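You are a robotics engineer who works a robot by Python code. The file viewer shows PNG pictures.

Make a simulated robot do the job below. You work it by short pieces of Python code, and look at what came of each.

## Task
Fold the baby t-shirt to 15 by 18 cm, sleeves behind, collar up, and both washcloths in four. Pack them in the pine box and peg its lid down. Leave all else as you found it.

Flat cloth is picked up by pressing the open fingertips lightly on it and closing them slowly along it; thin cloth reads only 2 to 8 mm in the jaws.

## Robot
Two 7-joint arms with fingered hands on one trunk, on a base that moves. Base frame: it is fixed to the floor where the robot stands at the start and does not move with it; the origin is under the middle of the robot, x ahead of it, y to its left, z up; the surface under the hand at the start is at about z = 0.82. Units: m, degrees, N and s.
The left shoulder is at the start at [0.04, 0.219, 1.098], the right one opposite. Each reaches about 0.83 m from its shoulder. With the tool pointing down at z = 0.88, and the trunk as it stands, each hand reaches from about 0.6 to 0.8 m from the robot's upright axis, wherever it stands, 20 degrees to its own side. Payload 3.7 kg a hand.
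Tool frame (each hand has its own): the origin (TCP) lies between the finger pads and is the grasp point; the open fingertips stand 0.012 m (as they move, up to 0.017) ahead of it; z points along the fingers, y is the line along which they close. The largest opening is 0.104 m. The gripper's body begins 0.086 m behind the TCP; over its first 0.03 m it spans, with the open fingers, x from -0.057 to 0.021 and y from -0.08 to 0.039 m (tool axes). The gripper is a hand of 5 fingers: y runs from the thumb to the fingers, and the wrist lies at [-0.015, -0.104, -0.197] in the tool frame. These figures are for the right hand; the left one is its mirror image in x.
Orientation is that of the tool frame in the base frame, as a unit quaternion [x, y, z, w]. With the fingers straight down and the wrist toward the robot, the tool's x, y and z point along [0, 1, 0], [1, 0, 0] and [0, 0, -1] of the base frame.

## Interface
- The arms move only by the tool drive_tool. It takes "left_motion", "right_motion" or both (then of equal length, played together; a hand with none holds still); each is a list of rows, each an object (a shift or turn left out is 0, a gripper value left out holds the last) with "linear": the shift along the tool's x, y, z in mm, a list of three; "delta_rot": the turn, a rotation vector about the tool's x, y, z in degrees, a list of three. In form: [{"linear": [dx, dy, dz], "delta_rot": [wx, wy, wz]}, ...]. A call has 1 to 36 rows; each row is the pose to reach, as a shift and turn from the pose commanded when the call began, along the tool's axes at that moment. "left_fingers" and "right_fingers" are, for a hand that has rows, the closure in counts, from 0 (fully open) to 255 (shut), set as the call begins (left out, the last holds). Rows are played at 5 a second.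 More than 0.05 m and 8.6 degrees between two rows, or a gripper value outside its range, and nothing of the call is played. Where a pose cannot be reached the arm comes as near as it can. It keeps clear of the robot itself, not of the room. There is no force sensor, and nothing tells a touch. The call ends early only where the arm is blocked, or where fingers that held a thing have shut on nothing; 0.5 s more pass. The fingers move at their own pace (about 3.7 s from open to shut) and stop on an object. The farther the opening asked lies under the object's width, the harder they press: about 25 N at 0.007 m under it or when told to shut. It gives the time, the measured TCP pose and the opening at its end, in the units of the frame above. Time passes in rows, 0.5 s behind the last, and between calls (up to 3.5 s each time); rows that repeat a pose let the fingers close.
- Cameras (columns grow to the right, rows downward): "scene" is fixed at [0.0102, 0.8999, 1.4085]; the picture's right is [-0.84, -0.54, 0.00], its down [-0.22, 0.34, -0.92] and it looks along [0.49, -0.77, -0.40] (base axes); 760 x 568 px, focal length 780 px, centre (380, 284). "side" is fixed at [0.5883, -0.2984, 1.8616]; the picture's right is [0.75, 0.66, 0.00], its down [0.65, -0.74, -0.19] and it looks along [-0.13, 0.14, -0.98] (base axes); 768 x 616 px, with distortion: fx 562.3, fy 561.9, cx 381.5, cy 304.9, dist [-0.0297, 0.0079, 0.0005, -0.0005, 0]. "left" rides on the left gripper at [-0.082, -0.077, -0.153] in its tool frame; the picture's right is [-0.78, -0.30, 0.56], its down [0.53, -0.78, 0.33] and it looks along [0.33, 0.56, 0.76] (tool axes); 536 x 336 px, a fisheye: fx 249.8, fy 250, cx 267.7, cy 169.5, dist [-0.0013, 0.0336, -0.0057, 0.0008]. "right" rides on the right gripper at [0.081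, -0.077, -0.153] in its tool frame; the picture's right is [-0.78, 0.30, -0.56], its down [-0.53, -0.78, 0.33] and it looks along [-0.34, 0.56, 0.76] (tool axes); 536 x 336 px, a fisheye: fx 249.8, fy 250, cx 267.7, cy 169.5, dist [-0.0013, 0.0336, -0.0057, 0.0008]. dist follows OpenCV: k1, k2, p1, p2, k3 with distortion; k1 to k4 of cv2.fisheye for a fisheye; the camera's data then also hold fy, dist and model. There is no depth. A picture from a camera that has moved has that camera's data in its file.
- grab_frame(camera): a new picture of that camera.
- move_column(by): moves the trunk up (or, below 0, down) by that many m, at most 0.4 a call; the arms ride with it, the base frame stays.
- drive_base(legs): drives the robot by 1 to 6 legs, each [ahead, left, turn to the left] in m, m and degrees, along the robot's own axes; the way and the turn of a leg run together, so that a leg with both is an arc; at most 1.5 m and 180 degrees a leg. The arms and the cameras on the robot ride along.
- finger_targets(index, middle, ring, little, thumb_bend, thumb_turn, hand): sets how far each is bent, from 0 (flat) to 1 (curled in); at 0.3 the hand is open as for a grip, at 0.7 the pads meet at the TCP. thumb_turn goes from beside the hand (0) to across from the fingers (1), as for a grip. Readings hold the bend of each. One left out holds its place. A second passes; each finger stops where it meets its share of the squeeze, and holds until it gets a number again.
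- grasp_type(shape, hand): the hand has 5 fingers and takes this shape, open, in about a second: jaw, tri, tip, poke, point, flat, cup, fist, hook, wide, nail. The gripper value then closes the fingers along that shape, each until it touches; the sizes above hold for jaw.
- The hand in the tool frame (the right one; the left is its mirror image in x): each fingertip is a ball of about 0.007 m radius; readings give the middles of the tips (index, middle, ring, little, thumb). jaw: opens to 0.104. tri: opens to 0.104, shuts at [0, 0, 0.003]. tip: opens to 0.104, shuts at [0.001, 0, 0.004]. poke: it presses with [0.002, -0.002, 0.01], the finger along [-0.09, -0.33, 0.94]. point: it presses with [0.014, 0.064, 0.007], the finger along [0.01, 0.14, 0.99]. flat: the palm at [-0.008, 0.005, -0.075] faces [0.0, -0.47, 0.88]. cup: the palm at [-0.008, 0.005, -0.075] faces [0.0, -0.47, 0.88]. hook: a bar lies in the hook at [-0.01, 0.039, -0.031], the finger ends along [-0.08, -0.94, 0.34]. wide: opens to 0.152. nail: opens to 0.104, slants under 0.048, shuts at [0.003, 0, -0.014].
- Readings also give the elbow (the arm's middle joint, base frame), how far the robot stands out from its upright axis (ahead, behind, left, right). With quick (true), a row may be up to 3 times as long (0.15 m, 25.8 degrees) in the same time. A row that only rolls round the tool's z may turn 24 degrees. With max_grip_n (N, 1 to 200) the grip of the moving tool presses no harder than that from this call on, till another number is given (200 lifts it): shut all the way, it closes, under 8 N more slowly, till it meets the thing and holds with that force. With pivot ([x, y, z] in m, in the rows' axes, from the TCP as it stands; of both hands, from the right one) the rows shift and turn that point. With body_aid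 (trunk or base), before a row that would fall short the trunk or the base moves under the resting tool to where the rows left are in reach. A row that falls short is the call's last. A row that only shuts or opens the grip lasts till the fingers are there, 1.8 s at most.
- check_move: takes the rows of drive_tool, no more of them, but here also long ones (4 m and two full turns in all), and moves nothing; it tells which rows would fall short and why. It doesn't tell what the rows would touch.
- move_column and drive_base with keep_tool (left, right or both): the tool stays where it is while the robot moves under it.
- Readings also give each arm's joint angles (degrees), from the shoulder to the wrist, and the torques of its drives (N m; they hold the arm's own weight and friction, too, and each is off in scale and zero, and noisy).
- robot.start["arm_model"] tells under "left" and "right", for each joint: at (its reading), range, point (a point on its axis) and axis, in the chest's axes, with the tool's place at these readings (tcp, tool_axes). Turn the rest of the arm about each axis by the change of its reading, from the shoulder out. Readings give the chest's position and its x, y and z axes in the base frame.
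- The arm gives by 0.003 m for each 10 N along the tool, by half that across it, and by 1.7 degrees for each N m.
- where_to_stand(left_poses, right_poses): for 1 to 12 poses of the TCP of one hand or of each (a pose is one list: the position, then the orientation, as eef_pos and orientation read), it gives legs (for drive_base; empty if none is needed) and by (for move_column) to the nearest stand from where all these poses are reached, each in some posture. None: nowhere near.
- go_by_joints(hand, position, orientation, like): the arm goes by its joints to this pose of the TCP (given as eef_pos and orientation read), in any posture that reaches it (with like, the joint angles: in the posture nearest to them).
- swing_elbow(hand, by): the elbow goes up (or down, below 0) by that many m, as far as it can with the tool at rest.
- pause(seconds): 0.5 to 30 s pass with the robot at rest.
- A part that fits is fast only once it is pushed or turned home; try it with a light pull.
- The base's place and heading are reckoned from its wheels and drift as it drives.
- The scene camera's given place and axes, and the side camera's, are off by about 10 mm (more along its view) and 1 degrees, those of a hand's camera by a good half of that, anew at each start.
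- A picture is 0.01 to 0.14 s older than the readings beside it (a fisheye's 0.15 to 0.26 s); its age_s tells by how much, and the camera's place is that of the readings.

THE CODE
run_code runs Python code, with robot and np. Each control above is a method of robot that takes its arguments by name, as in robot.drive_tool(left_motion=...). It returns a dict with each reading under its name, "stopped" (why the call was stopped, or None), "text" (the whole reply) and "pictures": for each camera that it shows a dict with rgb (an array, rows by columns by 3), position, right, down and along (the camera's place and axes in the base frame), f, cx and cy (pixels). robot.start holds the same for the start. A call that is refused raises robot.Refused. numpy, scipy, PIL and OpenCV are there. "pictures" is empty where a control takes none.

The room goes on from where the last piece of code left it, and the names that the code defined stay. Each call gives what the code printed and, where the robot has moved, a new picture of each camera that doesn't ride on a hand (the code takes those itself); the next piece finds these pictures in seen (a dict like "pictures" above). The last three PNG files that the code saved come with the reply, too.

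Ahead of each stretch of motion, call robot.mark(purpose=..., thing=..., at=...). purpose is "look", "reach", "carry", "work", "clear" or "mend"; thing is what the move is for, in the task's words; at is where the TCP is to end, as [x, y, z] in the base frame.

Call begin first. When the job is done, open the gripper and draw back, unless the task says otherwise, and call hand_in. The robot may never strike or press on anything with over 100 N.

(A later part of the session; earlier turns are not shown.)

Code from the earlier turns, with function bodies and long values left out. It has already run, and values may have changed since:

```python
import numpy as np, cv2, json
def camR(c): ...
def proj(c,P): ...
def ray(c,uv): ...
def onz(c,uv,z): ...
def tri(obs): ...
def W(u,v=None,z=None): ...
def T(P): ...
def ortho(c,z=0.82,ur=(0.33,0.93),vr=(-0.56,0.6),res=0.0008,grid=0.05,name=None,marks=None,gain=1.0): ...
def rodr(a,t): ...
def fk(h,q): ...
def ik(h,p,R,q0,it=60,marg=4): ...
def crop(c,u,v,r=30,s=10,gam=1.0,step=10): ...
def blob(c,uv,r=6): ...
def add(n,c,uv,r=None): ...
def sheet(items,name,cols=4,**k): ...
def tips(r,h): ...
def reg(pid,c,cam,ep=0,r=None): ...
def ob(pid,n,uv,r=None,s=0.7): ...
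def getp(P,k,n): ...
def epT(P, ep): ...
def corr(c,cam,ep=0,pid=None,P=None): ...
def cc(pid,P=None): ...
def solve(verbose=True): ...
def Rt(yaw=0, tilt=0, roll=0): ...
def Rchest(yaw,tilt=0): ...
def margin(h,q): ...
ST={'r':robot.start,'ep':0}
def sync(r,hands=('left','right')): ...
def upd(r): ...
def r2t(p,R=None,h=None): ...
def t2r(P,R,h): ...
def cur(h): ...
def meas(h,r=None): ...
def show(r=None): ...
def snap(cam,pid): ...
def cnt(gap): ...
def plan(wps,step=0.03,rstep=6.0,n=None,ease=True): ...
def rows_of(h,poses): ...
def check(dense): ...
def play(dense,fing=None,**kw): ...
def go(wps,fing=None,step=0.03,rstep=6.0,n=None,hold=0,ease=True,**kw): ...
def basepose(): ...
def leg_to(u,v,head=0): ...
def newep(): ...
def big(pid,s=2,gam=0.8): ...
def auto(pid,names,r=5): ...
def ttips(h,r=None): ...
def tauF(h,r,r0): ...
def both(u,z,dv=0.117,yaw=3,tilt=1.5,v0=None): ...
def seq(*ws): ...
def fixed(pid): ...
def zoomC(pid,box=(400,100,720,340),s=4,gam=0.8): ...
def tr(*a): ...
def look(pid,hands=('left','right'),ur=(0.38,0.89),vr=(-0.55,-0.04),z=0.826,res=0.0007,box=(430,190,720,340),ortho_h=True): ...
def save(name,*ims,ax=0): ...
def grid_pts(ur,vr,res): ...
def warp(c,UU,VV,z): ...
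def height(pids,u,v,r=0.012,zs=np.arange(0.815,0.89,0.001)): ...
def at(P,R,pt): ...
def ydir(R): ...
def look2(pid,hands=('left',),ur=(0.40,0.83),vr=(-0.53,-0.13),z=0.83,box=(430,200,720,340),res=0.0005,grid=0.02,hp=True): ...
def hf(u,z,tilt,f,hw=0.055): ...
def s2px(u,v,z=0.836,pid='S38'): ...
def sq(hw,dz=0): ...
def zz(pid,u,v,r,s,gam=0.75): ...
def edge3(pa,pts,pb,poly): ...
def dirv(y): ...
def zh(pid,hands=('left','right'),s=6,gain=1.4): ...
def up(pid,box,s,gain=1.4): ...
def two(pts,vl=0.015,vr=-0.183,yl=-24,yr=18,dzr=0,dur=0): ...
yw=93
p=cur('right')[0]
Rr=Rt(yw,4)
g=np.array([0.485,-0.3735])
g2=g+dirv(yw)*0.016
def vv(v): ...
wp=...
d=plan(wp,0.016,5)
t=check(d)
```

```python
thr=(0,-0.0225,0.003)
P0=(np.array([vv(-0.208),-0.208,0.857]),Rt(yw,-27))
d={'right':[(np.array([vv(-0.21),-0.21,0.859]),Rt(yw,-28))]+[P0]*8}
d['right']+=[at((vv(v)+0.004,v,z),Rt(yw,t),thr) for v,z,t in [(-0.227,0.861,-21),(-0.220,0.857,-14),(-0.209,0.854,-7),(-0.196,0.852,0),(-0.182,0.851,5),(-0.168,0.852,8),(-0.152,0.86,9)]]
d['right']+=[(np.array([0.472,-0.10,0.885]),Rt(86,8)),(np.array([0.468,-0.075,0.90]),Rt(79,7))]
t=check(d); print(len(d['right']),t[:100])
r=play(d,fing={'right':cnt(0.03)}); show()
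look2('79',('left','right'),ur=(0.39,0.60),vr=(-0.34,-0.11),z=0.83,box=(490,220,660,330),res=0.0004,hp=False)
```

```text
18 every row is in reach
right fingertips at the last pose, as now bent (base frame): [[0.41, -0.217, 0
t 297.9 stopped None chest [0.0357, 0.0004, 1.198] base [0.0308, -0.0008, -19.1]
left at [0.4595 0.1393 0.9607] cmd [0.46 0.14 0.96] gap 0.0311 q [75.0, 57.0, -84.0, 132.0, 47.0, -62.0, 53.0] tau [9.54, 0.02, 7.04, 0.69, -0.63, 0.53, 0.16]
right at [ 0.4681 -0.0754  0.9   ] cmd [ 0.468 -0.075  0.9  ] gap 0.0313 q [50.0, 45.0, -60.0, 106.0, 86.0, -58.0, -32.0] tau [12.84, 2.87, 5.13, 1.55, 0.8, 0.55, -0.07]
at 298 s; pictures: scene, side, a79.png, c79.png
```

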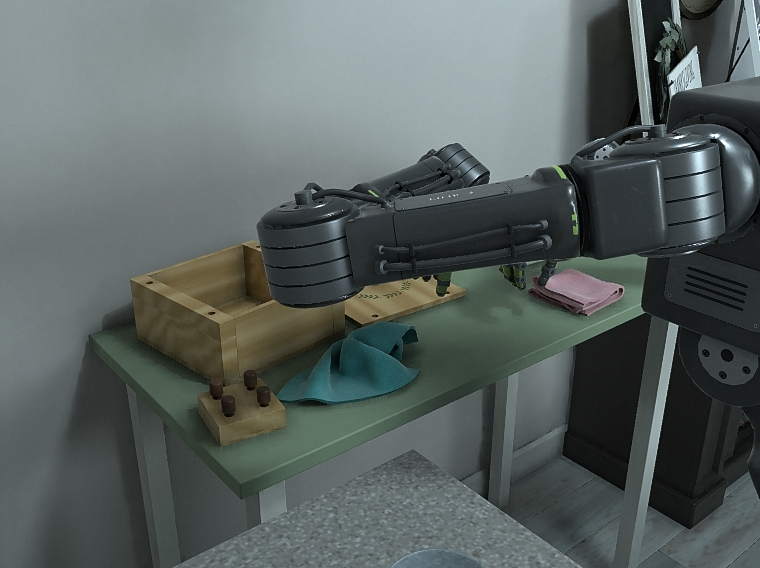

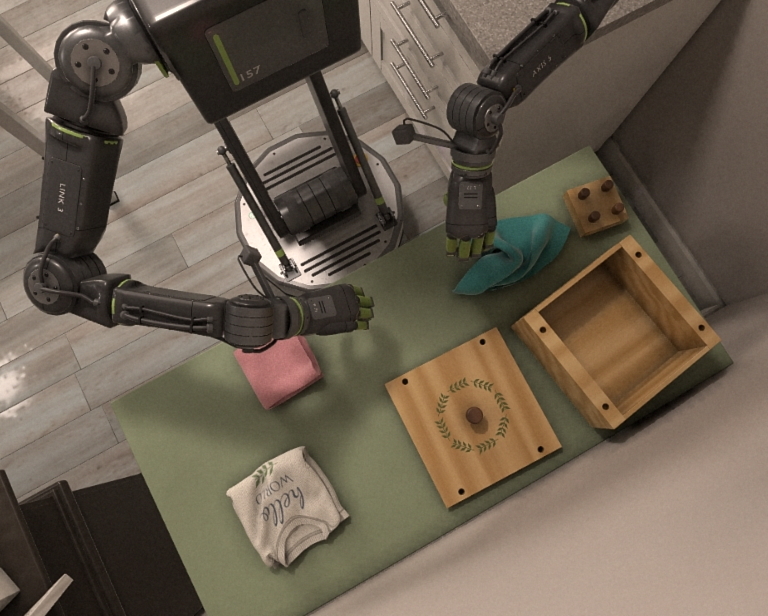

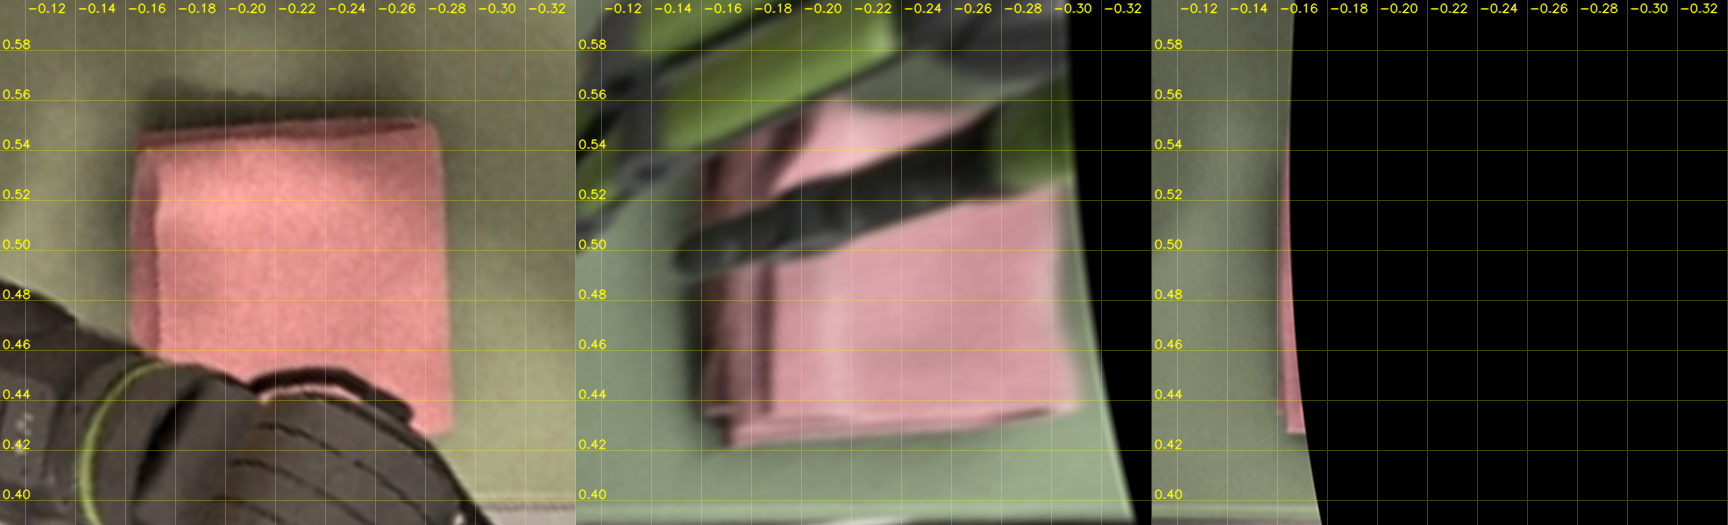

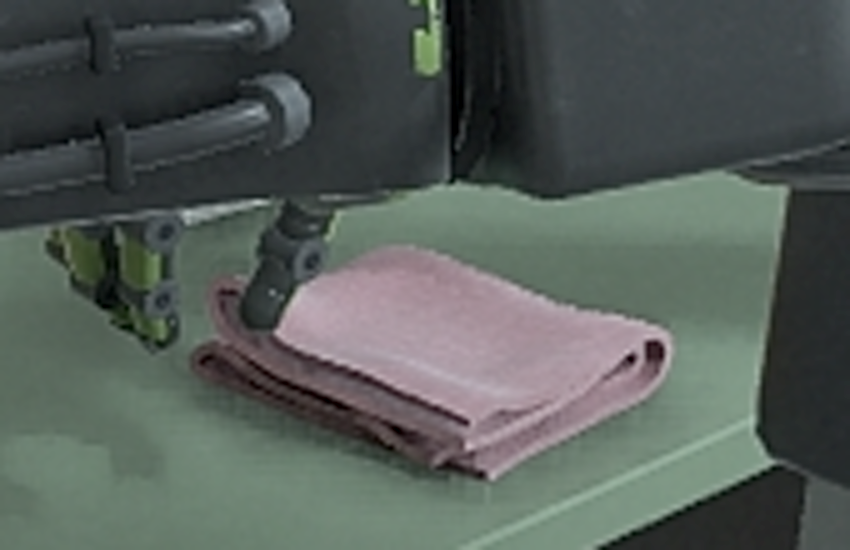

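```python
kw=dict(ur=(0.41,0.61),vr=(0.10,0.42),res=0.0004,z=0.823,grid=0.02,gain=1.6)
save('a80.png',ortho(cc('S63'),**kw),ortho(cc('L60'),**kw),ax=1)
save('b80.png',ortho(cc('L79'),**kw),ortho(cc('R79'),**kw),ax=1)
save('c80.png',up('C63',(265,305,435,415),7,1.5))
```

```text
at 298 s; pictures: a80.png, b80.png, c80.png
```

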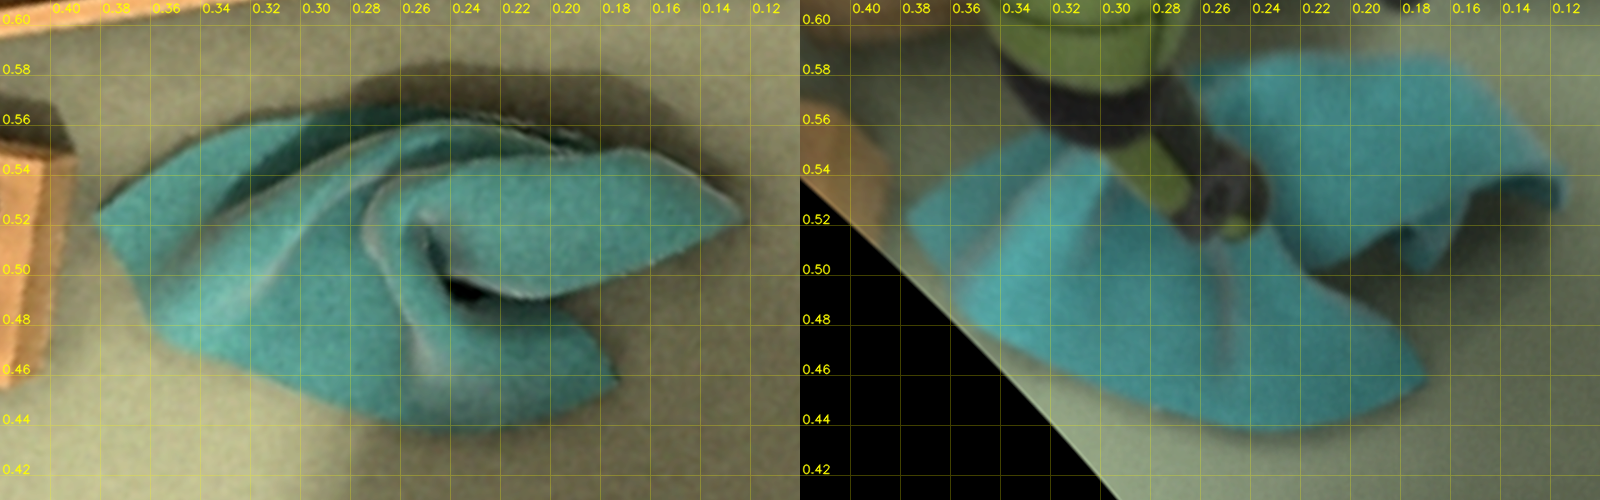

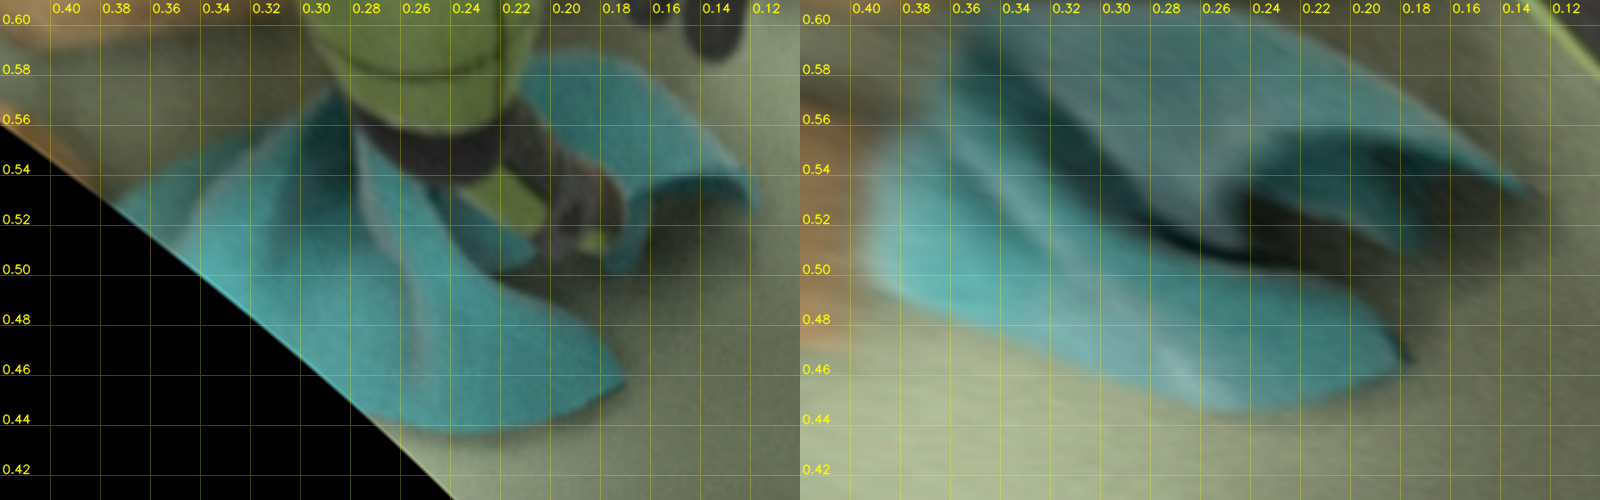

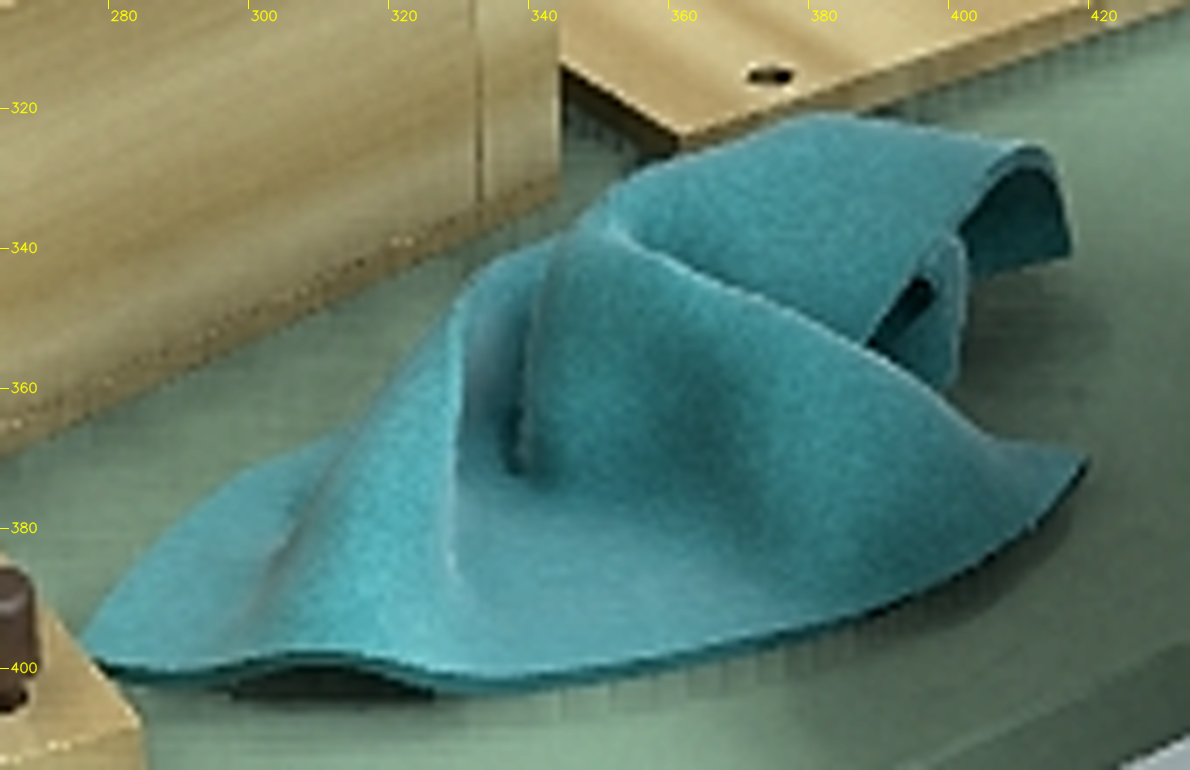

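```python
yb=66; thr=(0,-0.0235,0.003); tb=np.array([0.4625,0.1865])
wp={'right':[((0.462,0.06,0.905),Rt(72,14)),at((tb[0]-0.004,tb[1]-0.012,0.862),Rt(yb,20),thr)],'left':[((0.455,0.29,0.975),Rt(-32,5)),((0.455,0.385,0.985),Rt(-35,5))]}
d=plan(wp,0.032,6); t=check(d); print(len(d['right']),t[:100])
robot.mark(purpose='reach',thing='teal washcloth',at=W(0.472,0.208,0.833).tolist())
if t.startswith('every'):
    r=play(d,fing={'right':cnt(0.032)}); show(); print(ttips('right'),T(np.array(r['left_elbow']))); rfree=r
    look2('81',('right',),ur=(0.41,0.58),vr=(0.12,0.32),z=0.824,box=(330,300,480,410),res=0.0003,hp=True,grid=0.01)
```

```text
12 every row is in reach
left fingertips at the last pose, as now bent (base frame): [[0.559, 0.195, 0.
t 301.4 stopped None chest [0.036, 0.0027, 1.1974] base [0.0308, -0.0009, -19.1]
left at [0.4544 0.3837 0.9852] cmd [0.455 0.385 0.985] gap 0.0313 q [76.0, 92.0, -81.0, 113.0, 102.0, -45.0, -20.0] tau [5.13, 2.17, 7.73, 0.19, 0.08, 0.81, 0.2]
right at [0.4681 0.1927 0.8732] cmd [0.4671 0.1937 0.8729] gap 0.0327 q [43.0, 8.0, -66.0, 93.0, 38.0, -46.0, 5.0] tau [13.12, -3.67, 3.82, 3.99, 0.31, 0.84, -0.12]
[[0.4715 0.2159 0.8763]
 [0.4879 0.2088 0.8784]
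 [0.5027 0.2024 0.8807]
 [0.5142 0.1933 0.8934]
 [0.4599 0.1732 0.8621]] [0.0722 0.5489 1.1999]
at 301 s; pictures: scene, side, a81.png, c81.png, h81.png
```

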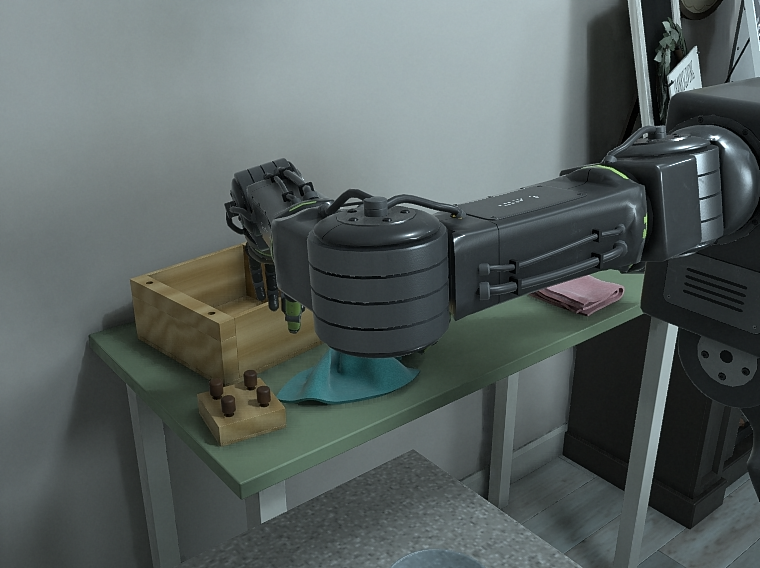

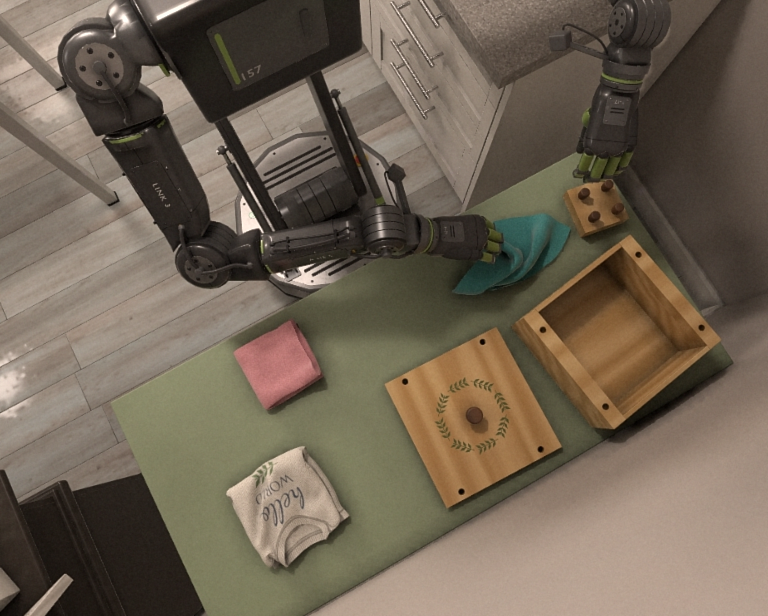

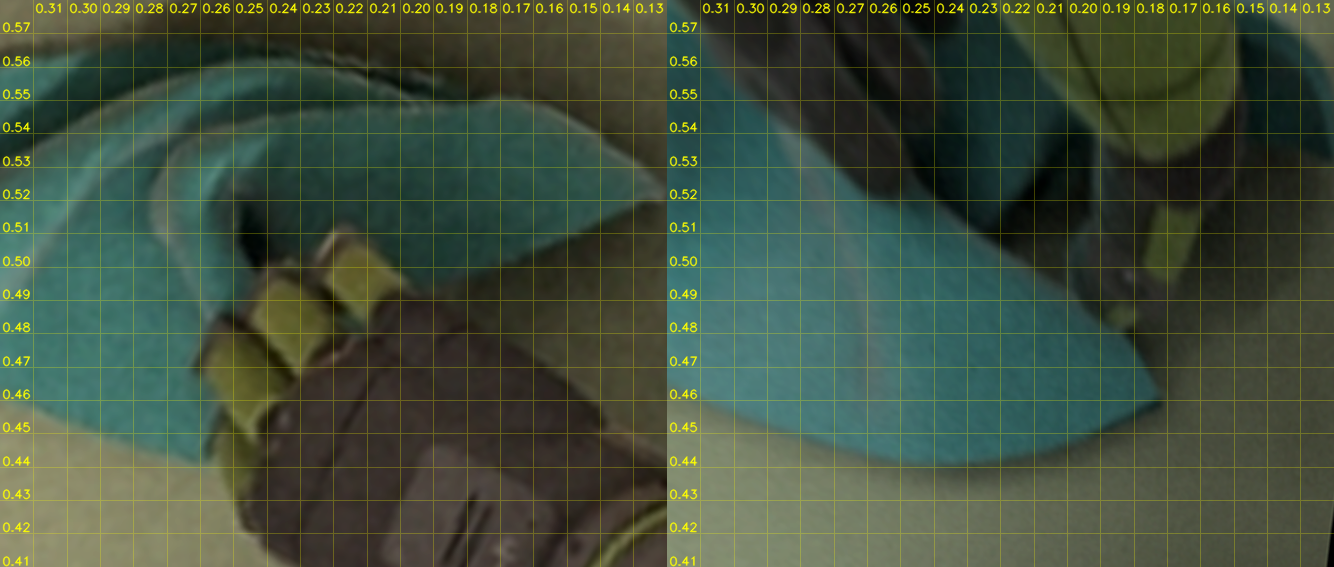

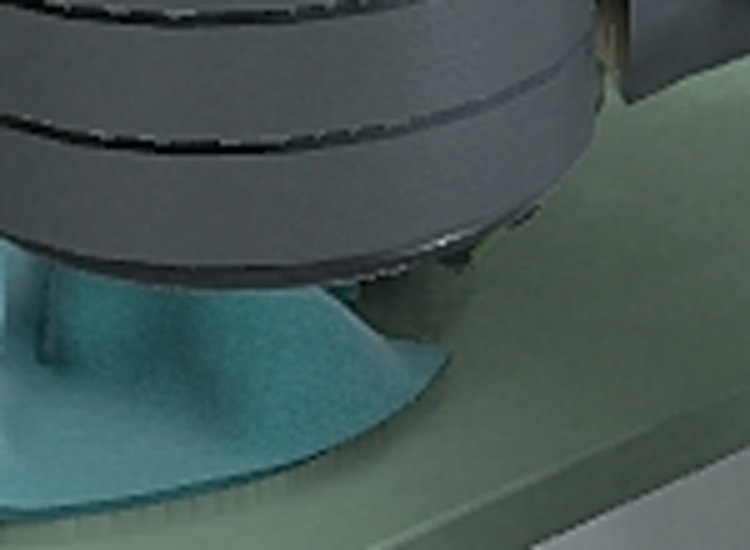

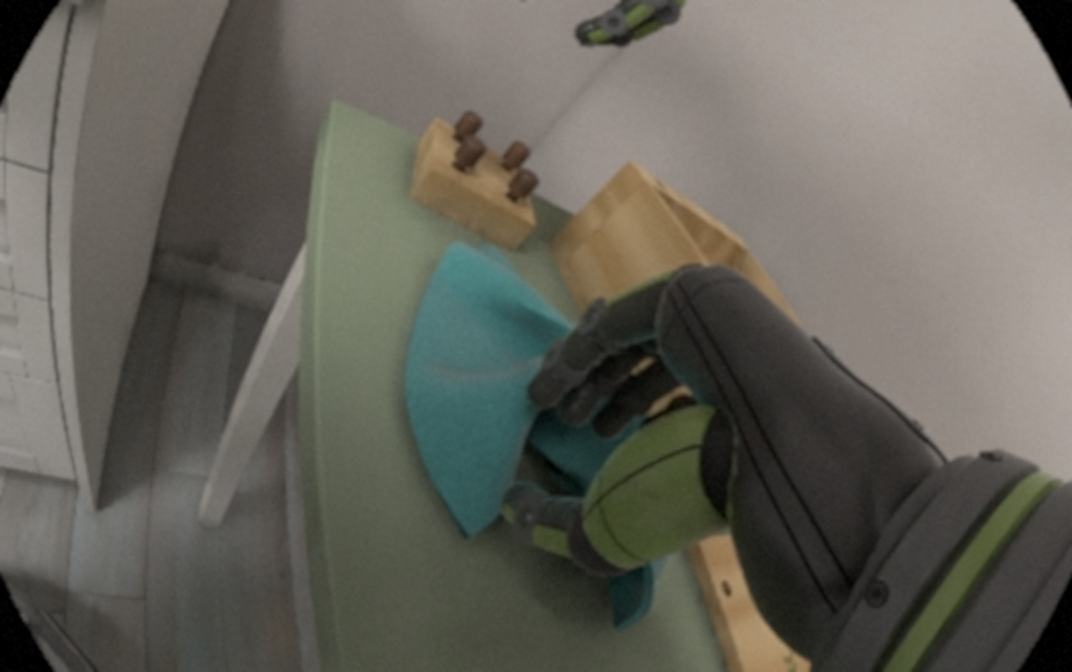

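```python
yb=70; t0=np.array([0.4625,0.1875,0.8268])
d={'right':[at(t0+[-0.002,-0.006,0.02],Rt(yb-2,22),thr),at(t0+[0,-0.001,0.007],Rt(yb,23),thr),at(t0,Rt(yb,22),thr)]+[at(t0,Rt(yb,t),thr) for t in (16,10,4,0)]}
r=play(d); print(meas('right'),cur('right')[0],ttips('right')[[0,1,4]]); snap('right','R82a')
robot.mark(purpose='work',thing='teal washcloth',at=W(0.48,-0.02,0.90).tolist())
p=cur('right')[0]; q=p-np.r_[dirv(yb)*0.008,0]; Rr=Rt(yb,0)
d={'right':[(p+(q-p)*k/5,Rr) for k in range(1,6)]+[(q,Rr)]*2}
r=play(d,fing={'right':255}); snap('right','R82b'); print(meas('right'))
r=go({'right':[(q+[0,-0.004,0.02],Rr),(q+[0.002,-0.03,0.04],Rr)]},n=4); show()
fixed('82'); snap('right','R82')
save('z82.png',up('R82a',(170,140,330,300),4,1.8),up('R82b',(170,140,330,300),4,1.8),up('R82',(170,140,330,300),4,1.8),ax=1)
```

```text
[0.4727 0.2113 0.8365] [0.4705 0.2096 0.8298] [[0.4743 0.2344 0.8321]
 [0.4912 0.2288 0.8338]
 [0.4633 0.1878 0.832 ]]
[0.4696 0.2041 0.8363]
t 306.7 stopped None chest [0.0363, 0.0029, 1.1985] base [0.0307, -0.0009, -19.1]
left at [0.4549 0.384  0.9851] cmd [0.455 0.385 0.985] gap 0.0313 q [76.0, 92.0, -81.0, 113.0, 102.0, -45.0, -20.0] tau [5.15, 1.19, 7.69, -0.27, 0.12, 0.76, 0.15]
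right at [0.4704 0.1708 0.8702] cmd [0.4698 0.1721 0.8698] gap 0.0057 q [64.0, 5.0, -82.0, 84.0, 59.0, -56.0, 8.0] tau [15.35, -3.03, 4.9, 1.88, 0.25, 0.57, -0.09]
at 307 s; pictures: scene, side, z82.png
```

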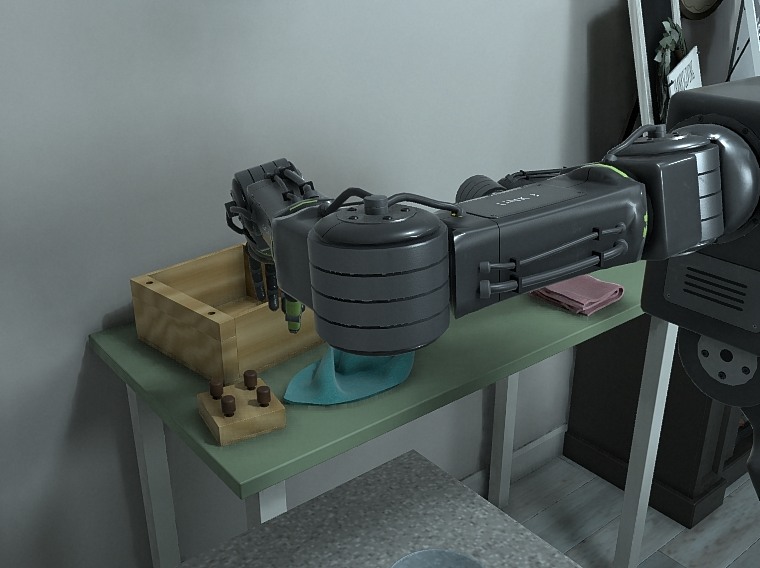

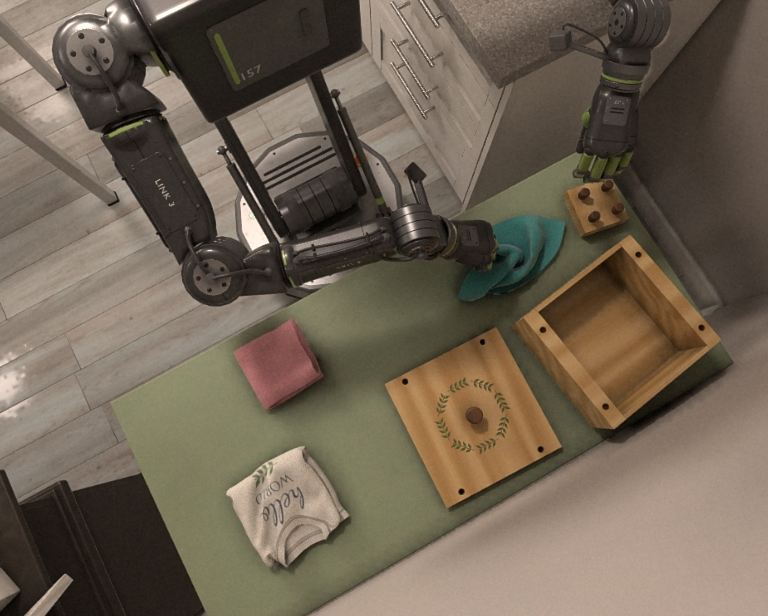

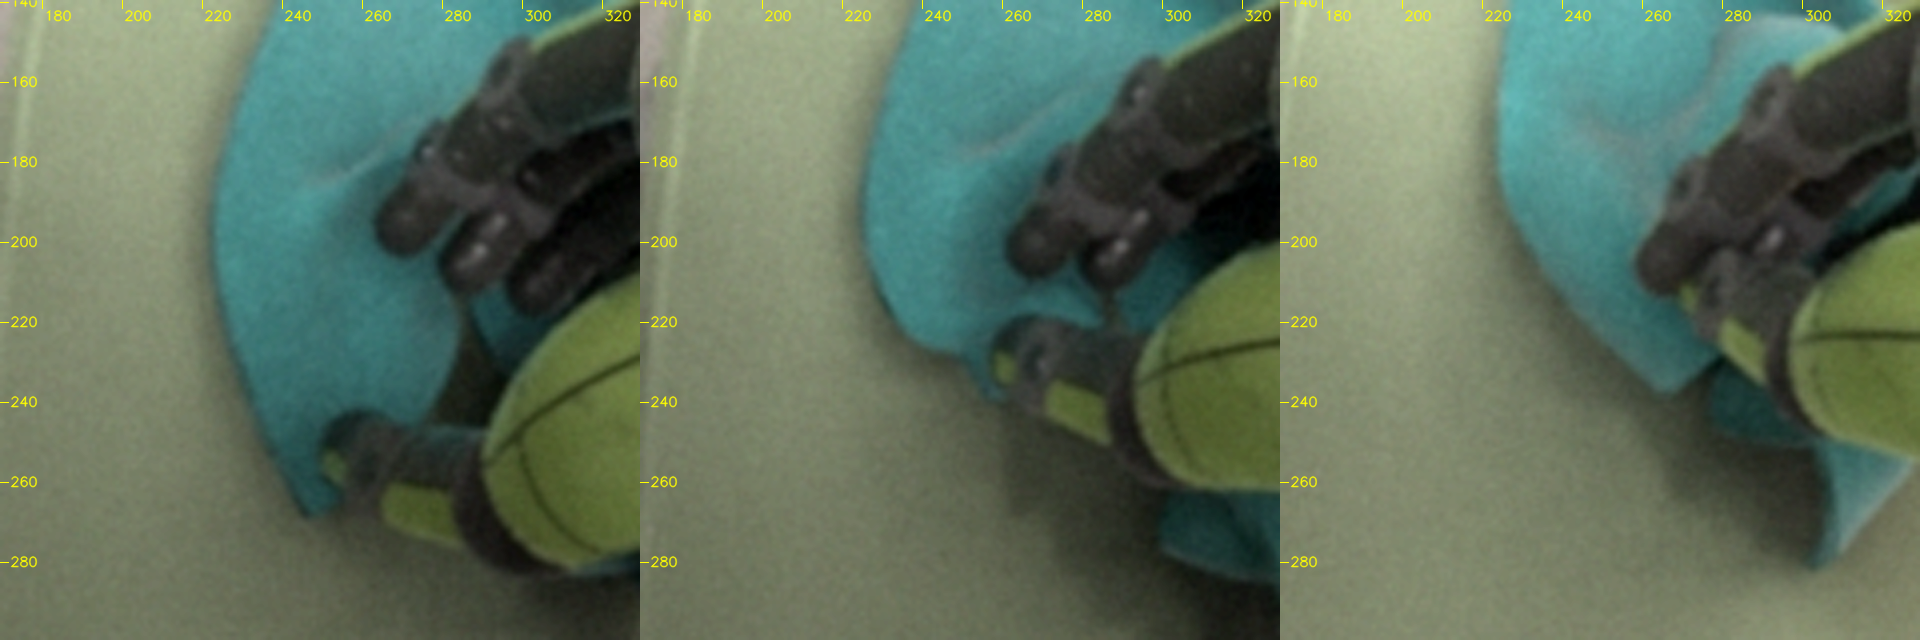

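```python
snap('left','L82')
save('h82.png',np.clip(big('L82')*1.3,0,255).astype(np.uint8),np.clip(big('R82')*1.5,0,255).astype(np.uint8))
print(ST['r']['right_bend'],ST['r']['right_fingertips'])
print(T(onz(cc('R82'),np.array([267,237.5]),0.824)))
```

```text
[0.67, 0.63, 0.66, 0.66, 0.7, 1.0] [[0.0063, 0.012, 0.0031], [-0.012, 0.0181, 0.0015], [-0.0278, 0.0119, 0.0008], [-0.0434, 0.0144, -0.0119], [-0.002, 0.0107, -0.0012]]
[0.4968 0.1653 0.824 ]
at 307 s; pictures: h82.png
```

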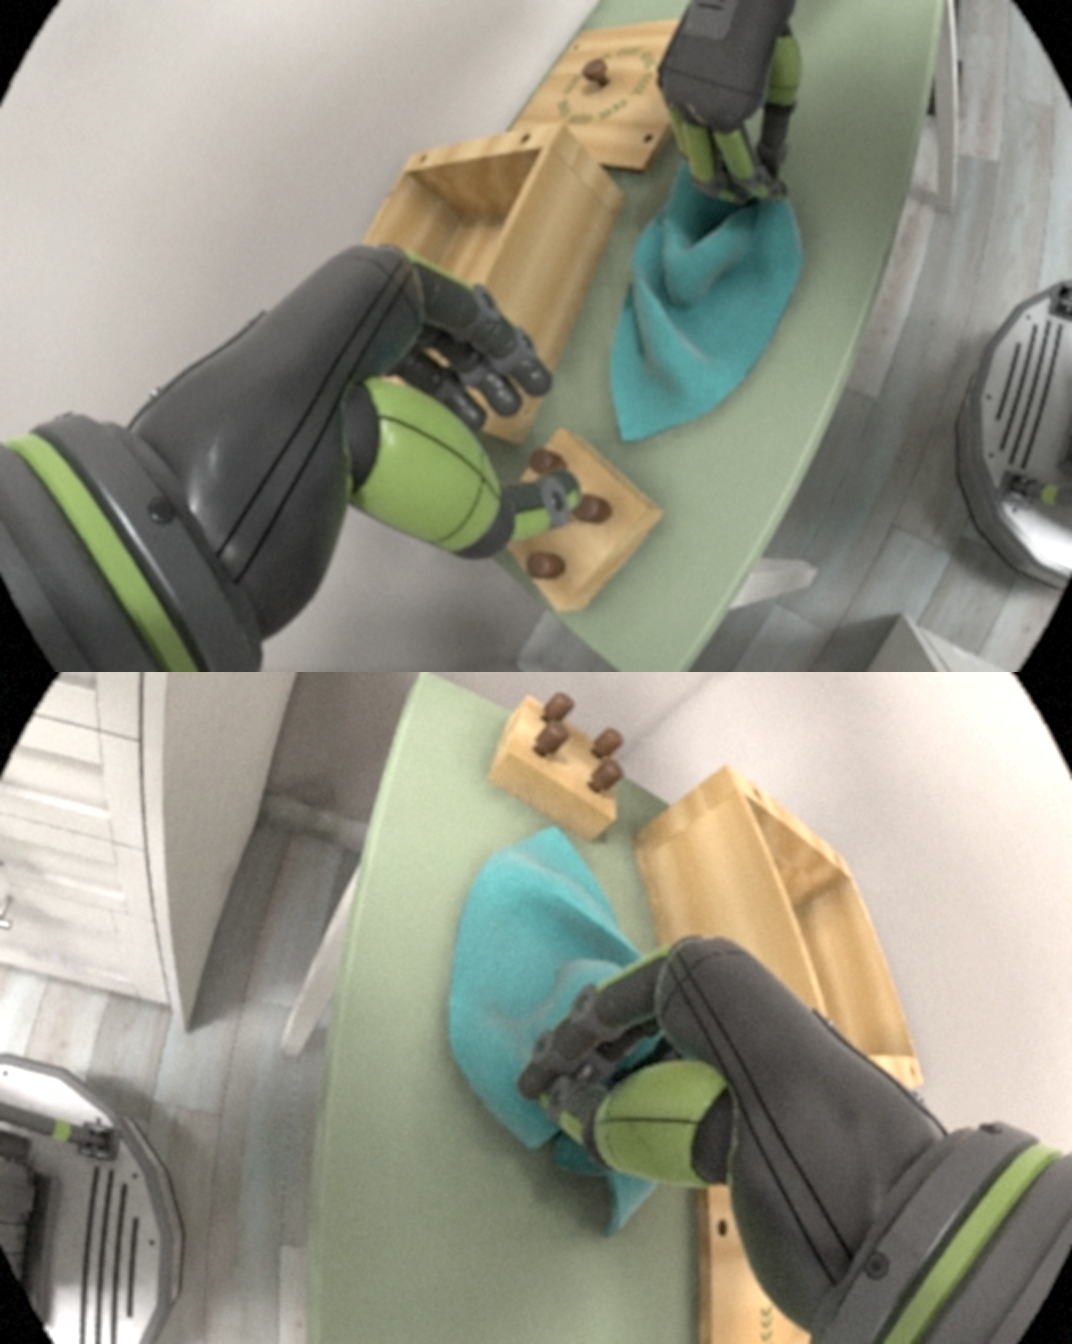

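```python
save('z82.png',up('L82',(320,50,420,150),9,1.8),up('R82',(225,170,345,290),7,1.8)[:840],ax=1)
save('y82.png',up('S82',(440,200,580,320),7,1.6))
```

```text
at 307 s; pictures: z82.png, y82.png
```

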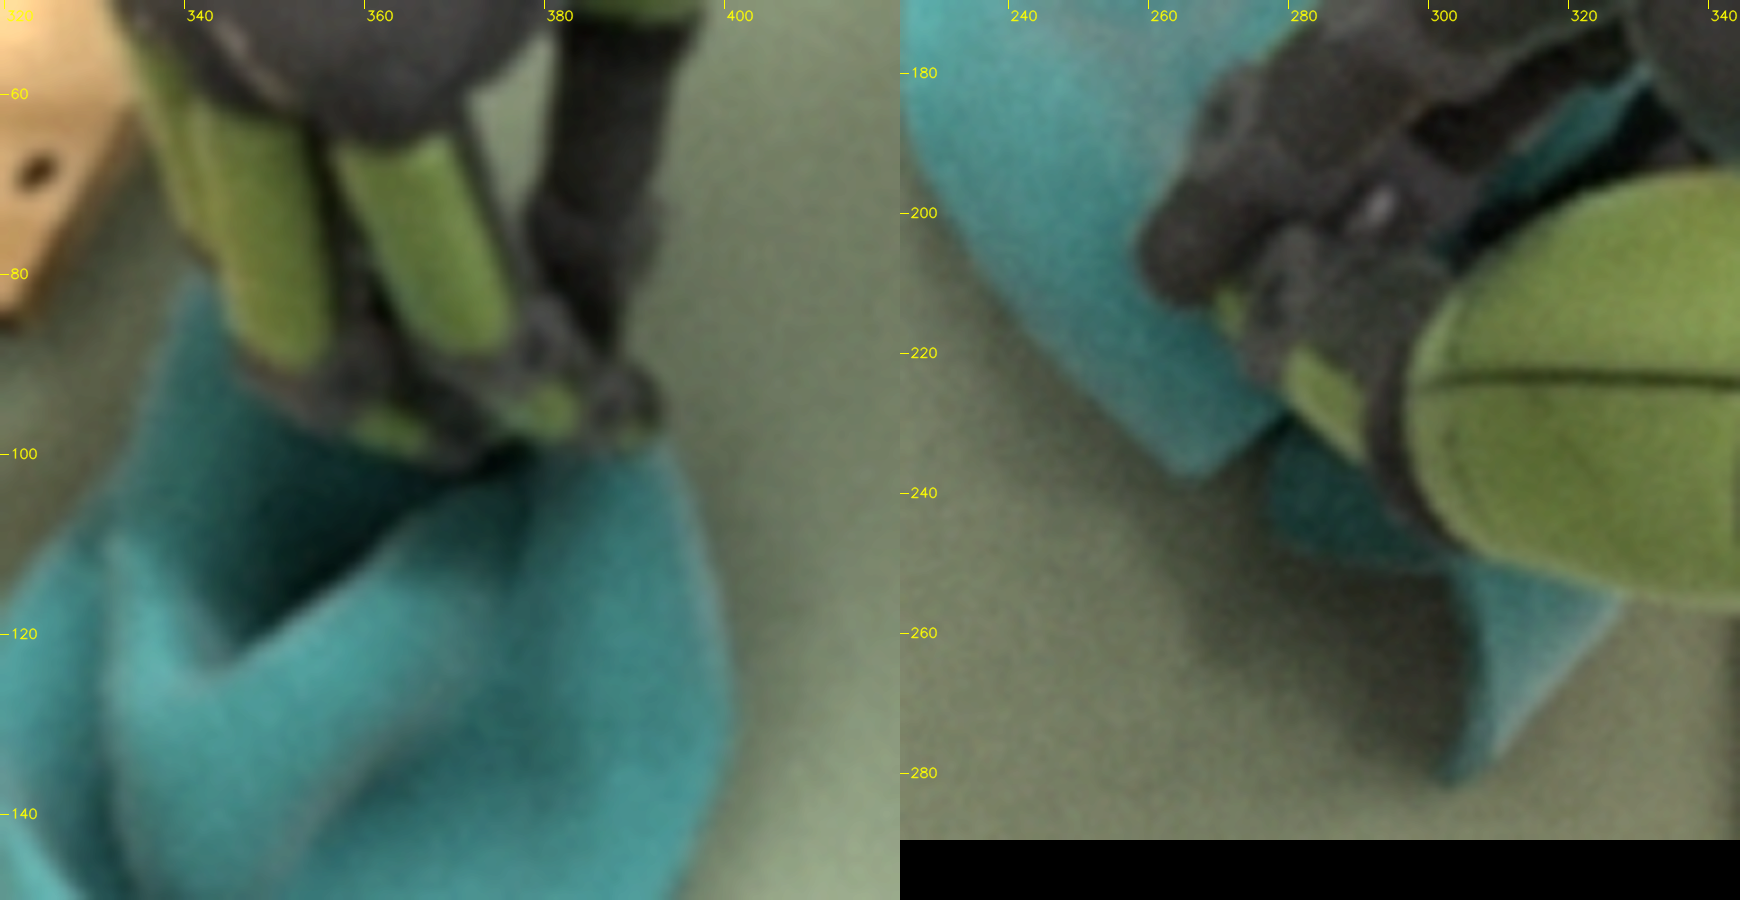

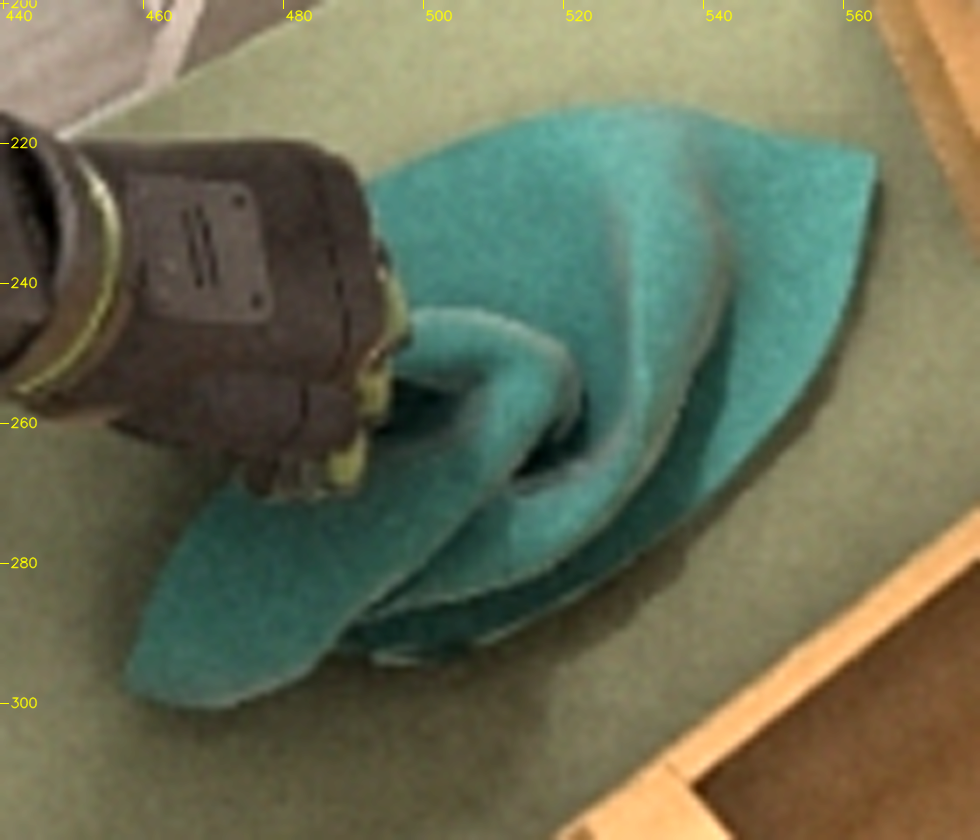

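```python
robot.mark(purpose='mend',thing='teal washcloth',at=W(0.485,0.185,0.835).tolist())
r=go({'right':[at((0.462,0.135,0.868),Rt(66,18),thr)]},fing={'right':cnt(0.03)},n=5,hold=4); show()
look2('83',('right','left'),ur=(0.42,0.58),vr=(0.11,0.30),z=0.824,box=None,res=0.0003,hp=False,grid=0.01)
save('z83.png',up('L83',(330,50,430,150),8,1.8),up('R83',(200,130,333,263),6,1.8),ax=1)
```

```text
t 308.5 stopped None chest [0.0361, 0.0026, 1.1985] base [0.0308, -0.0009, -19.1]
left at [0.455  0.3837 0.985 ] cmd [0.455 0.385 0.985] gap 0.0313 q [76.0, 92.0, -81.0, 113.0, 102.0, -45.0, -20.0] tau [5.53, 1.53, 7.98, -0.05, 0.17, 0.77, 0.14]
right at [0.4715 0.1535 0.8779] cmd [0.4707 0.1546 0.8781] gap 0.0294 q [54.0, 16.0, -78.0, 97.0, 44.0, -40.0, 14.0] tau [14.18, -2.58, 4.45, 2.71, 0.16, 0.89, -0.08]
at 309 s; pictures: scene, side, a83.png, z83.png
```

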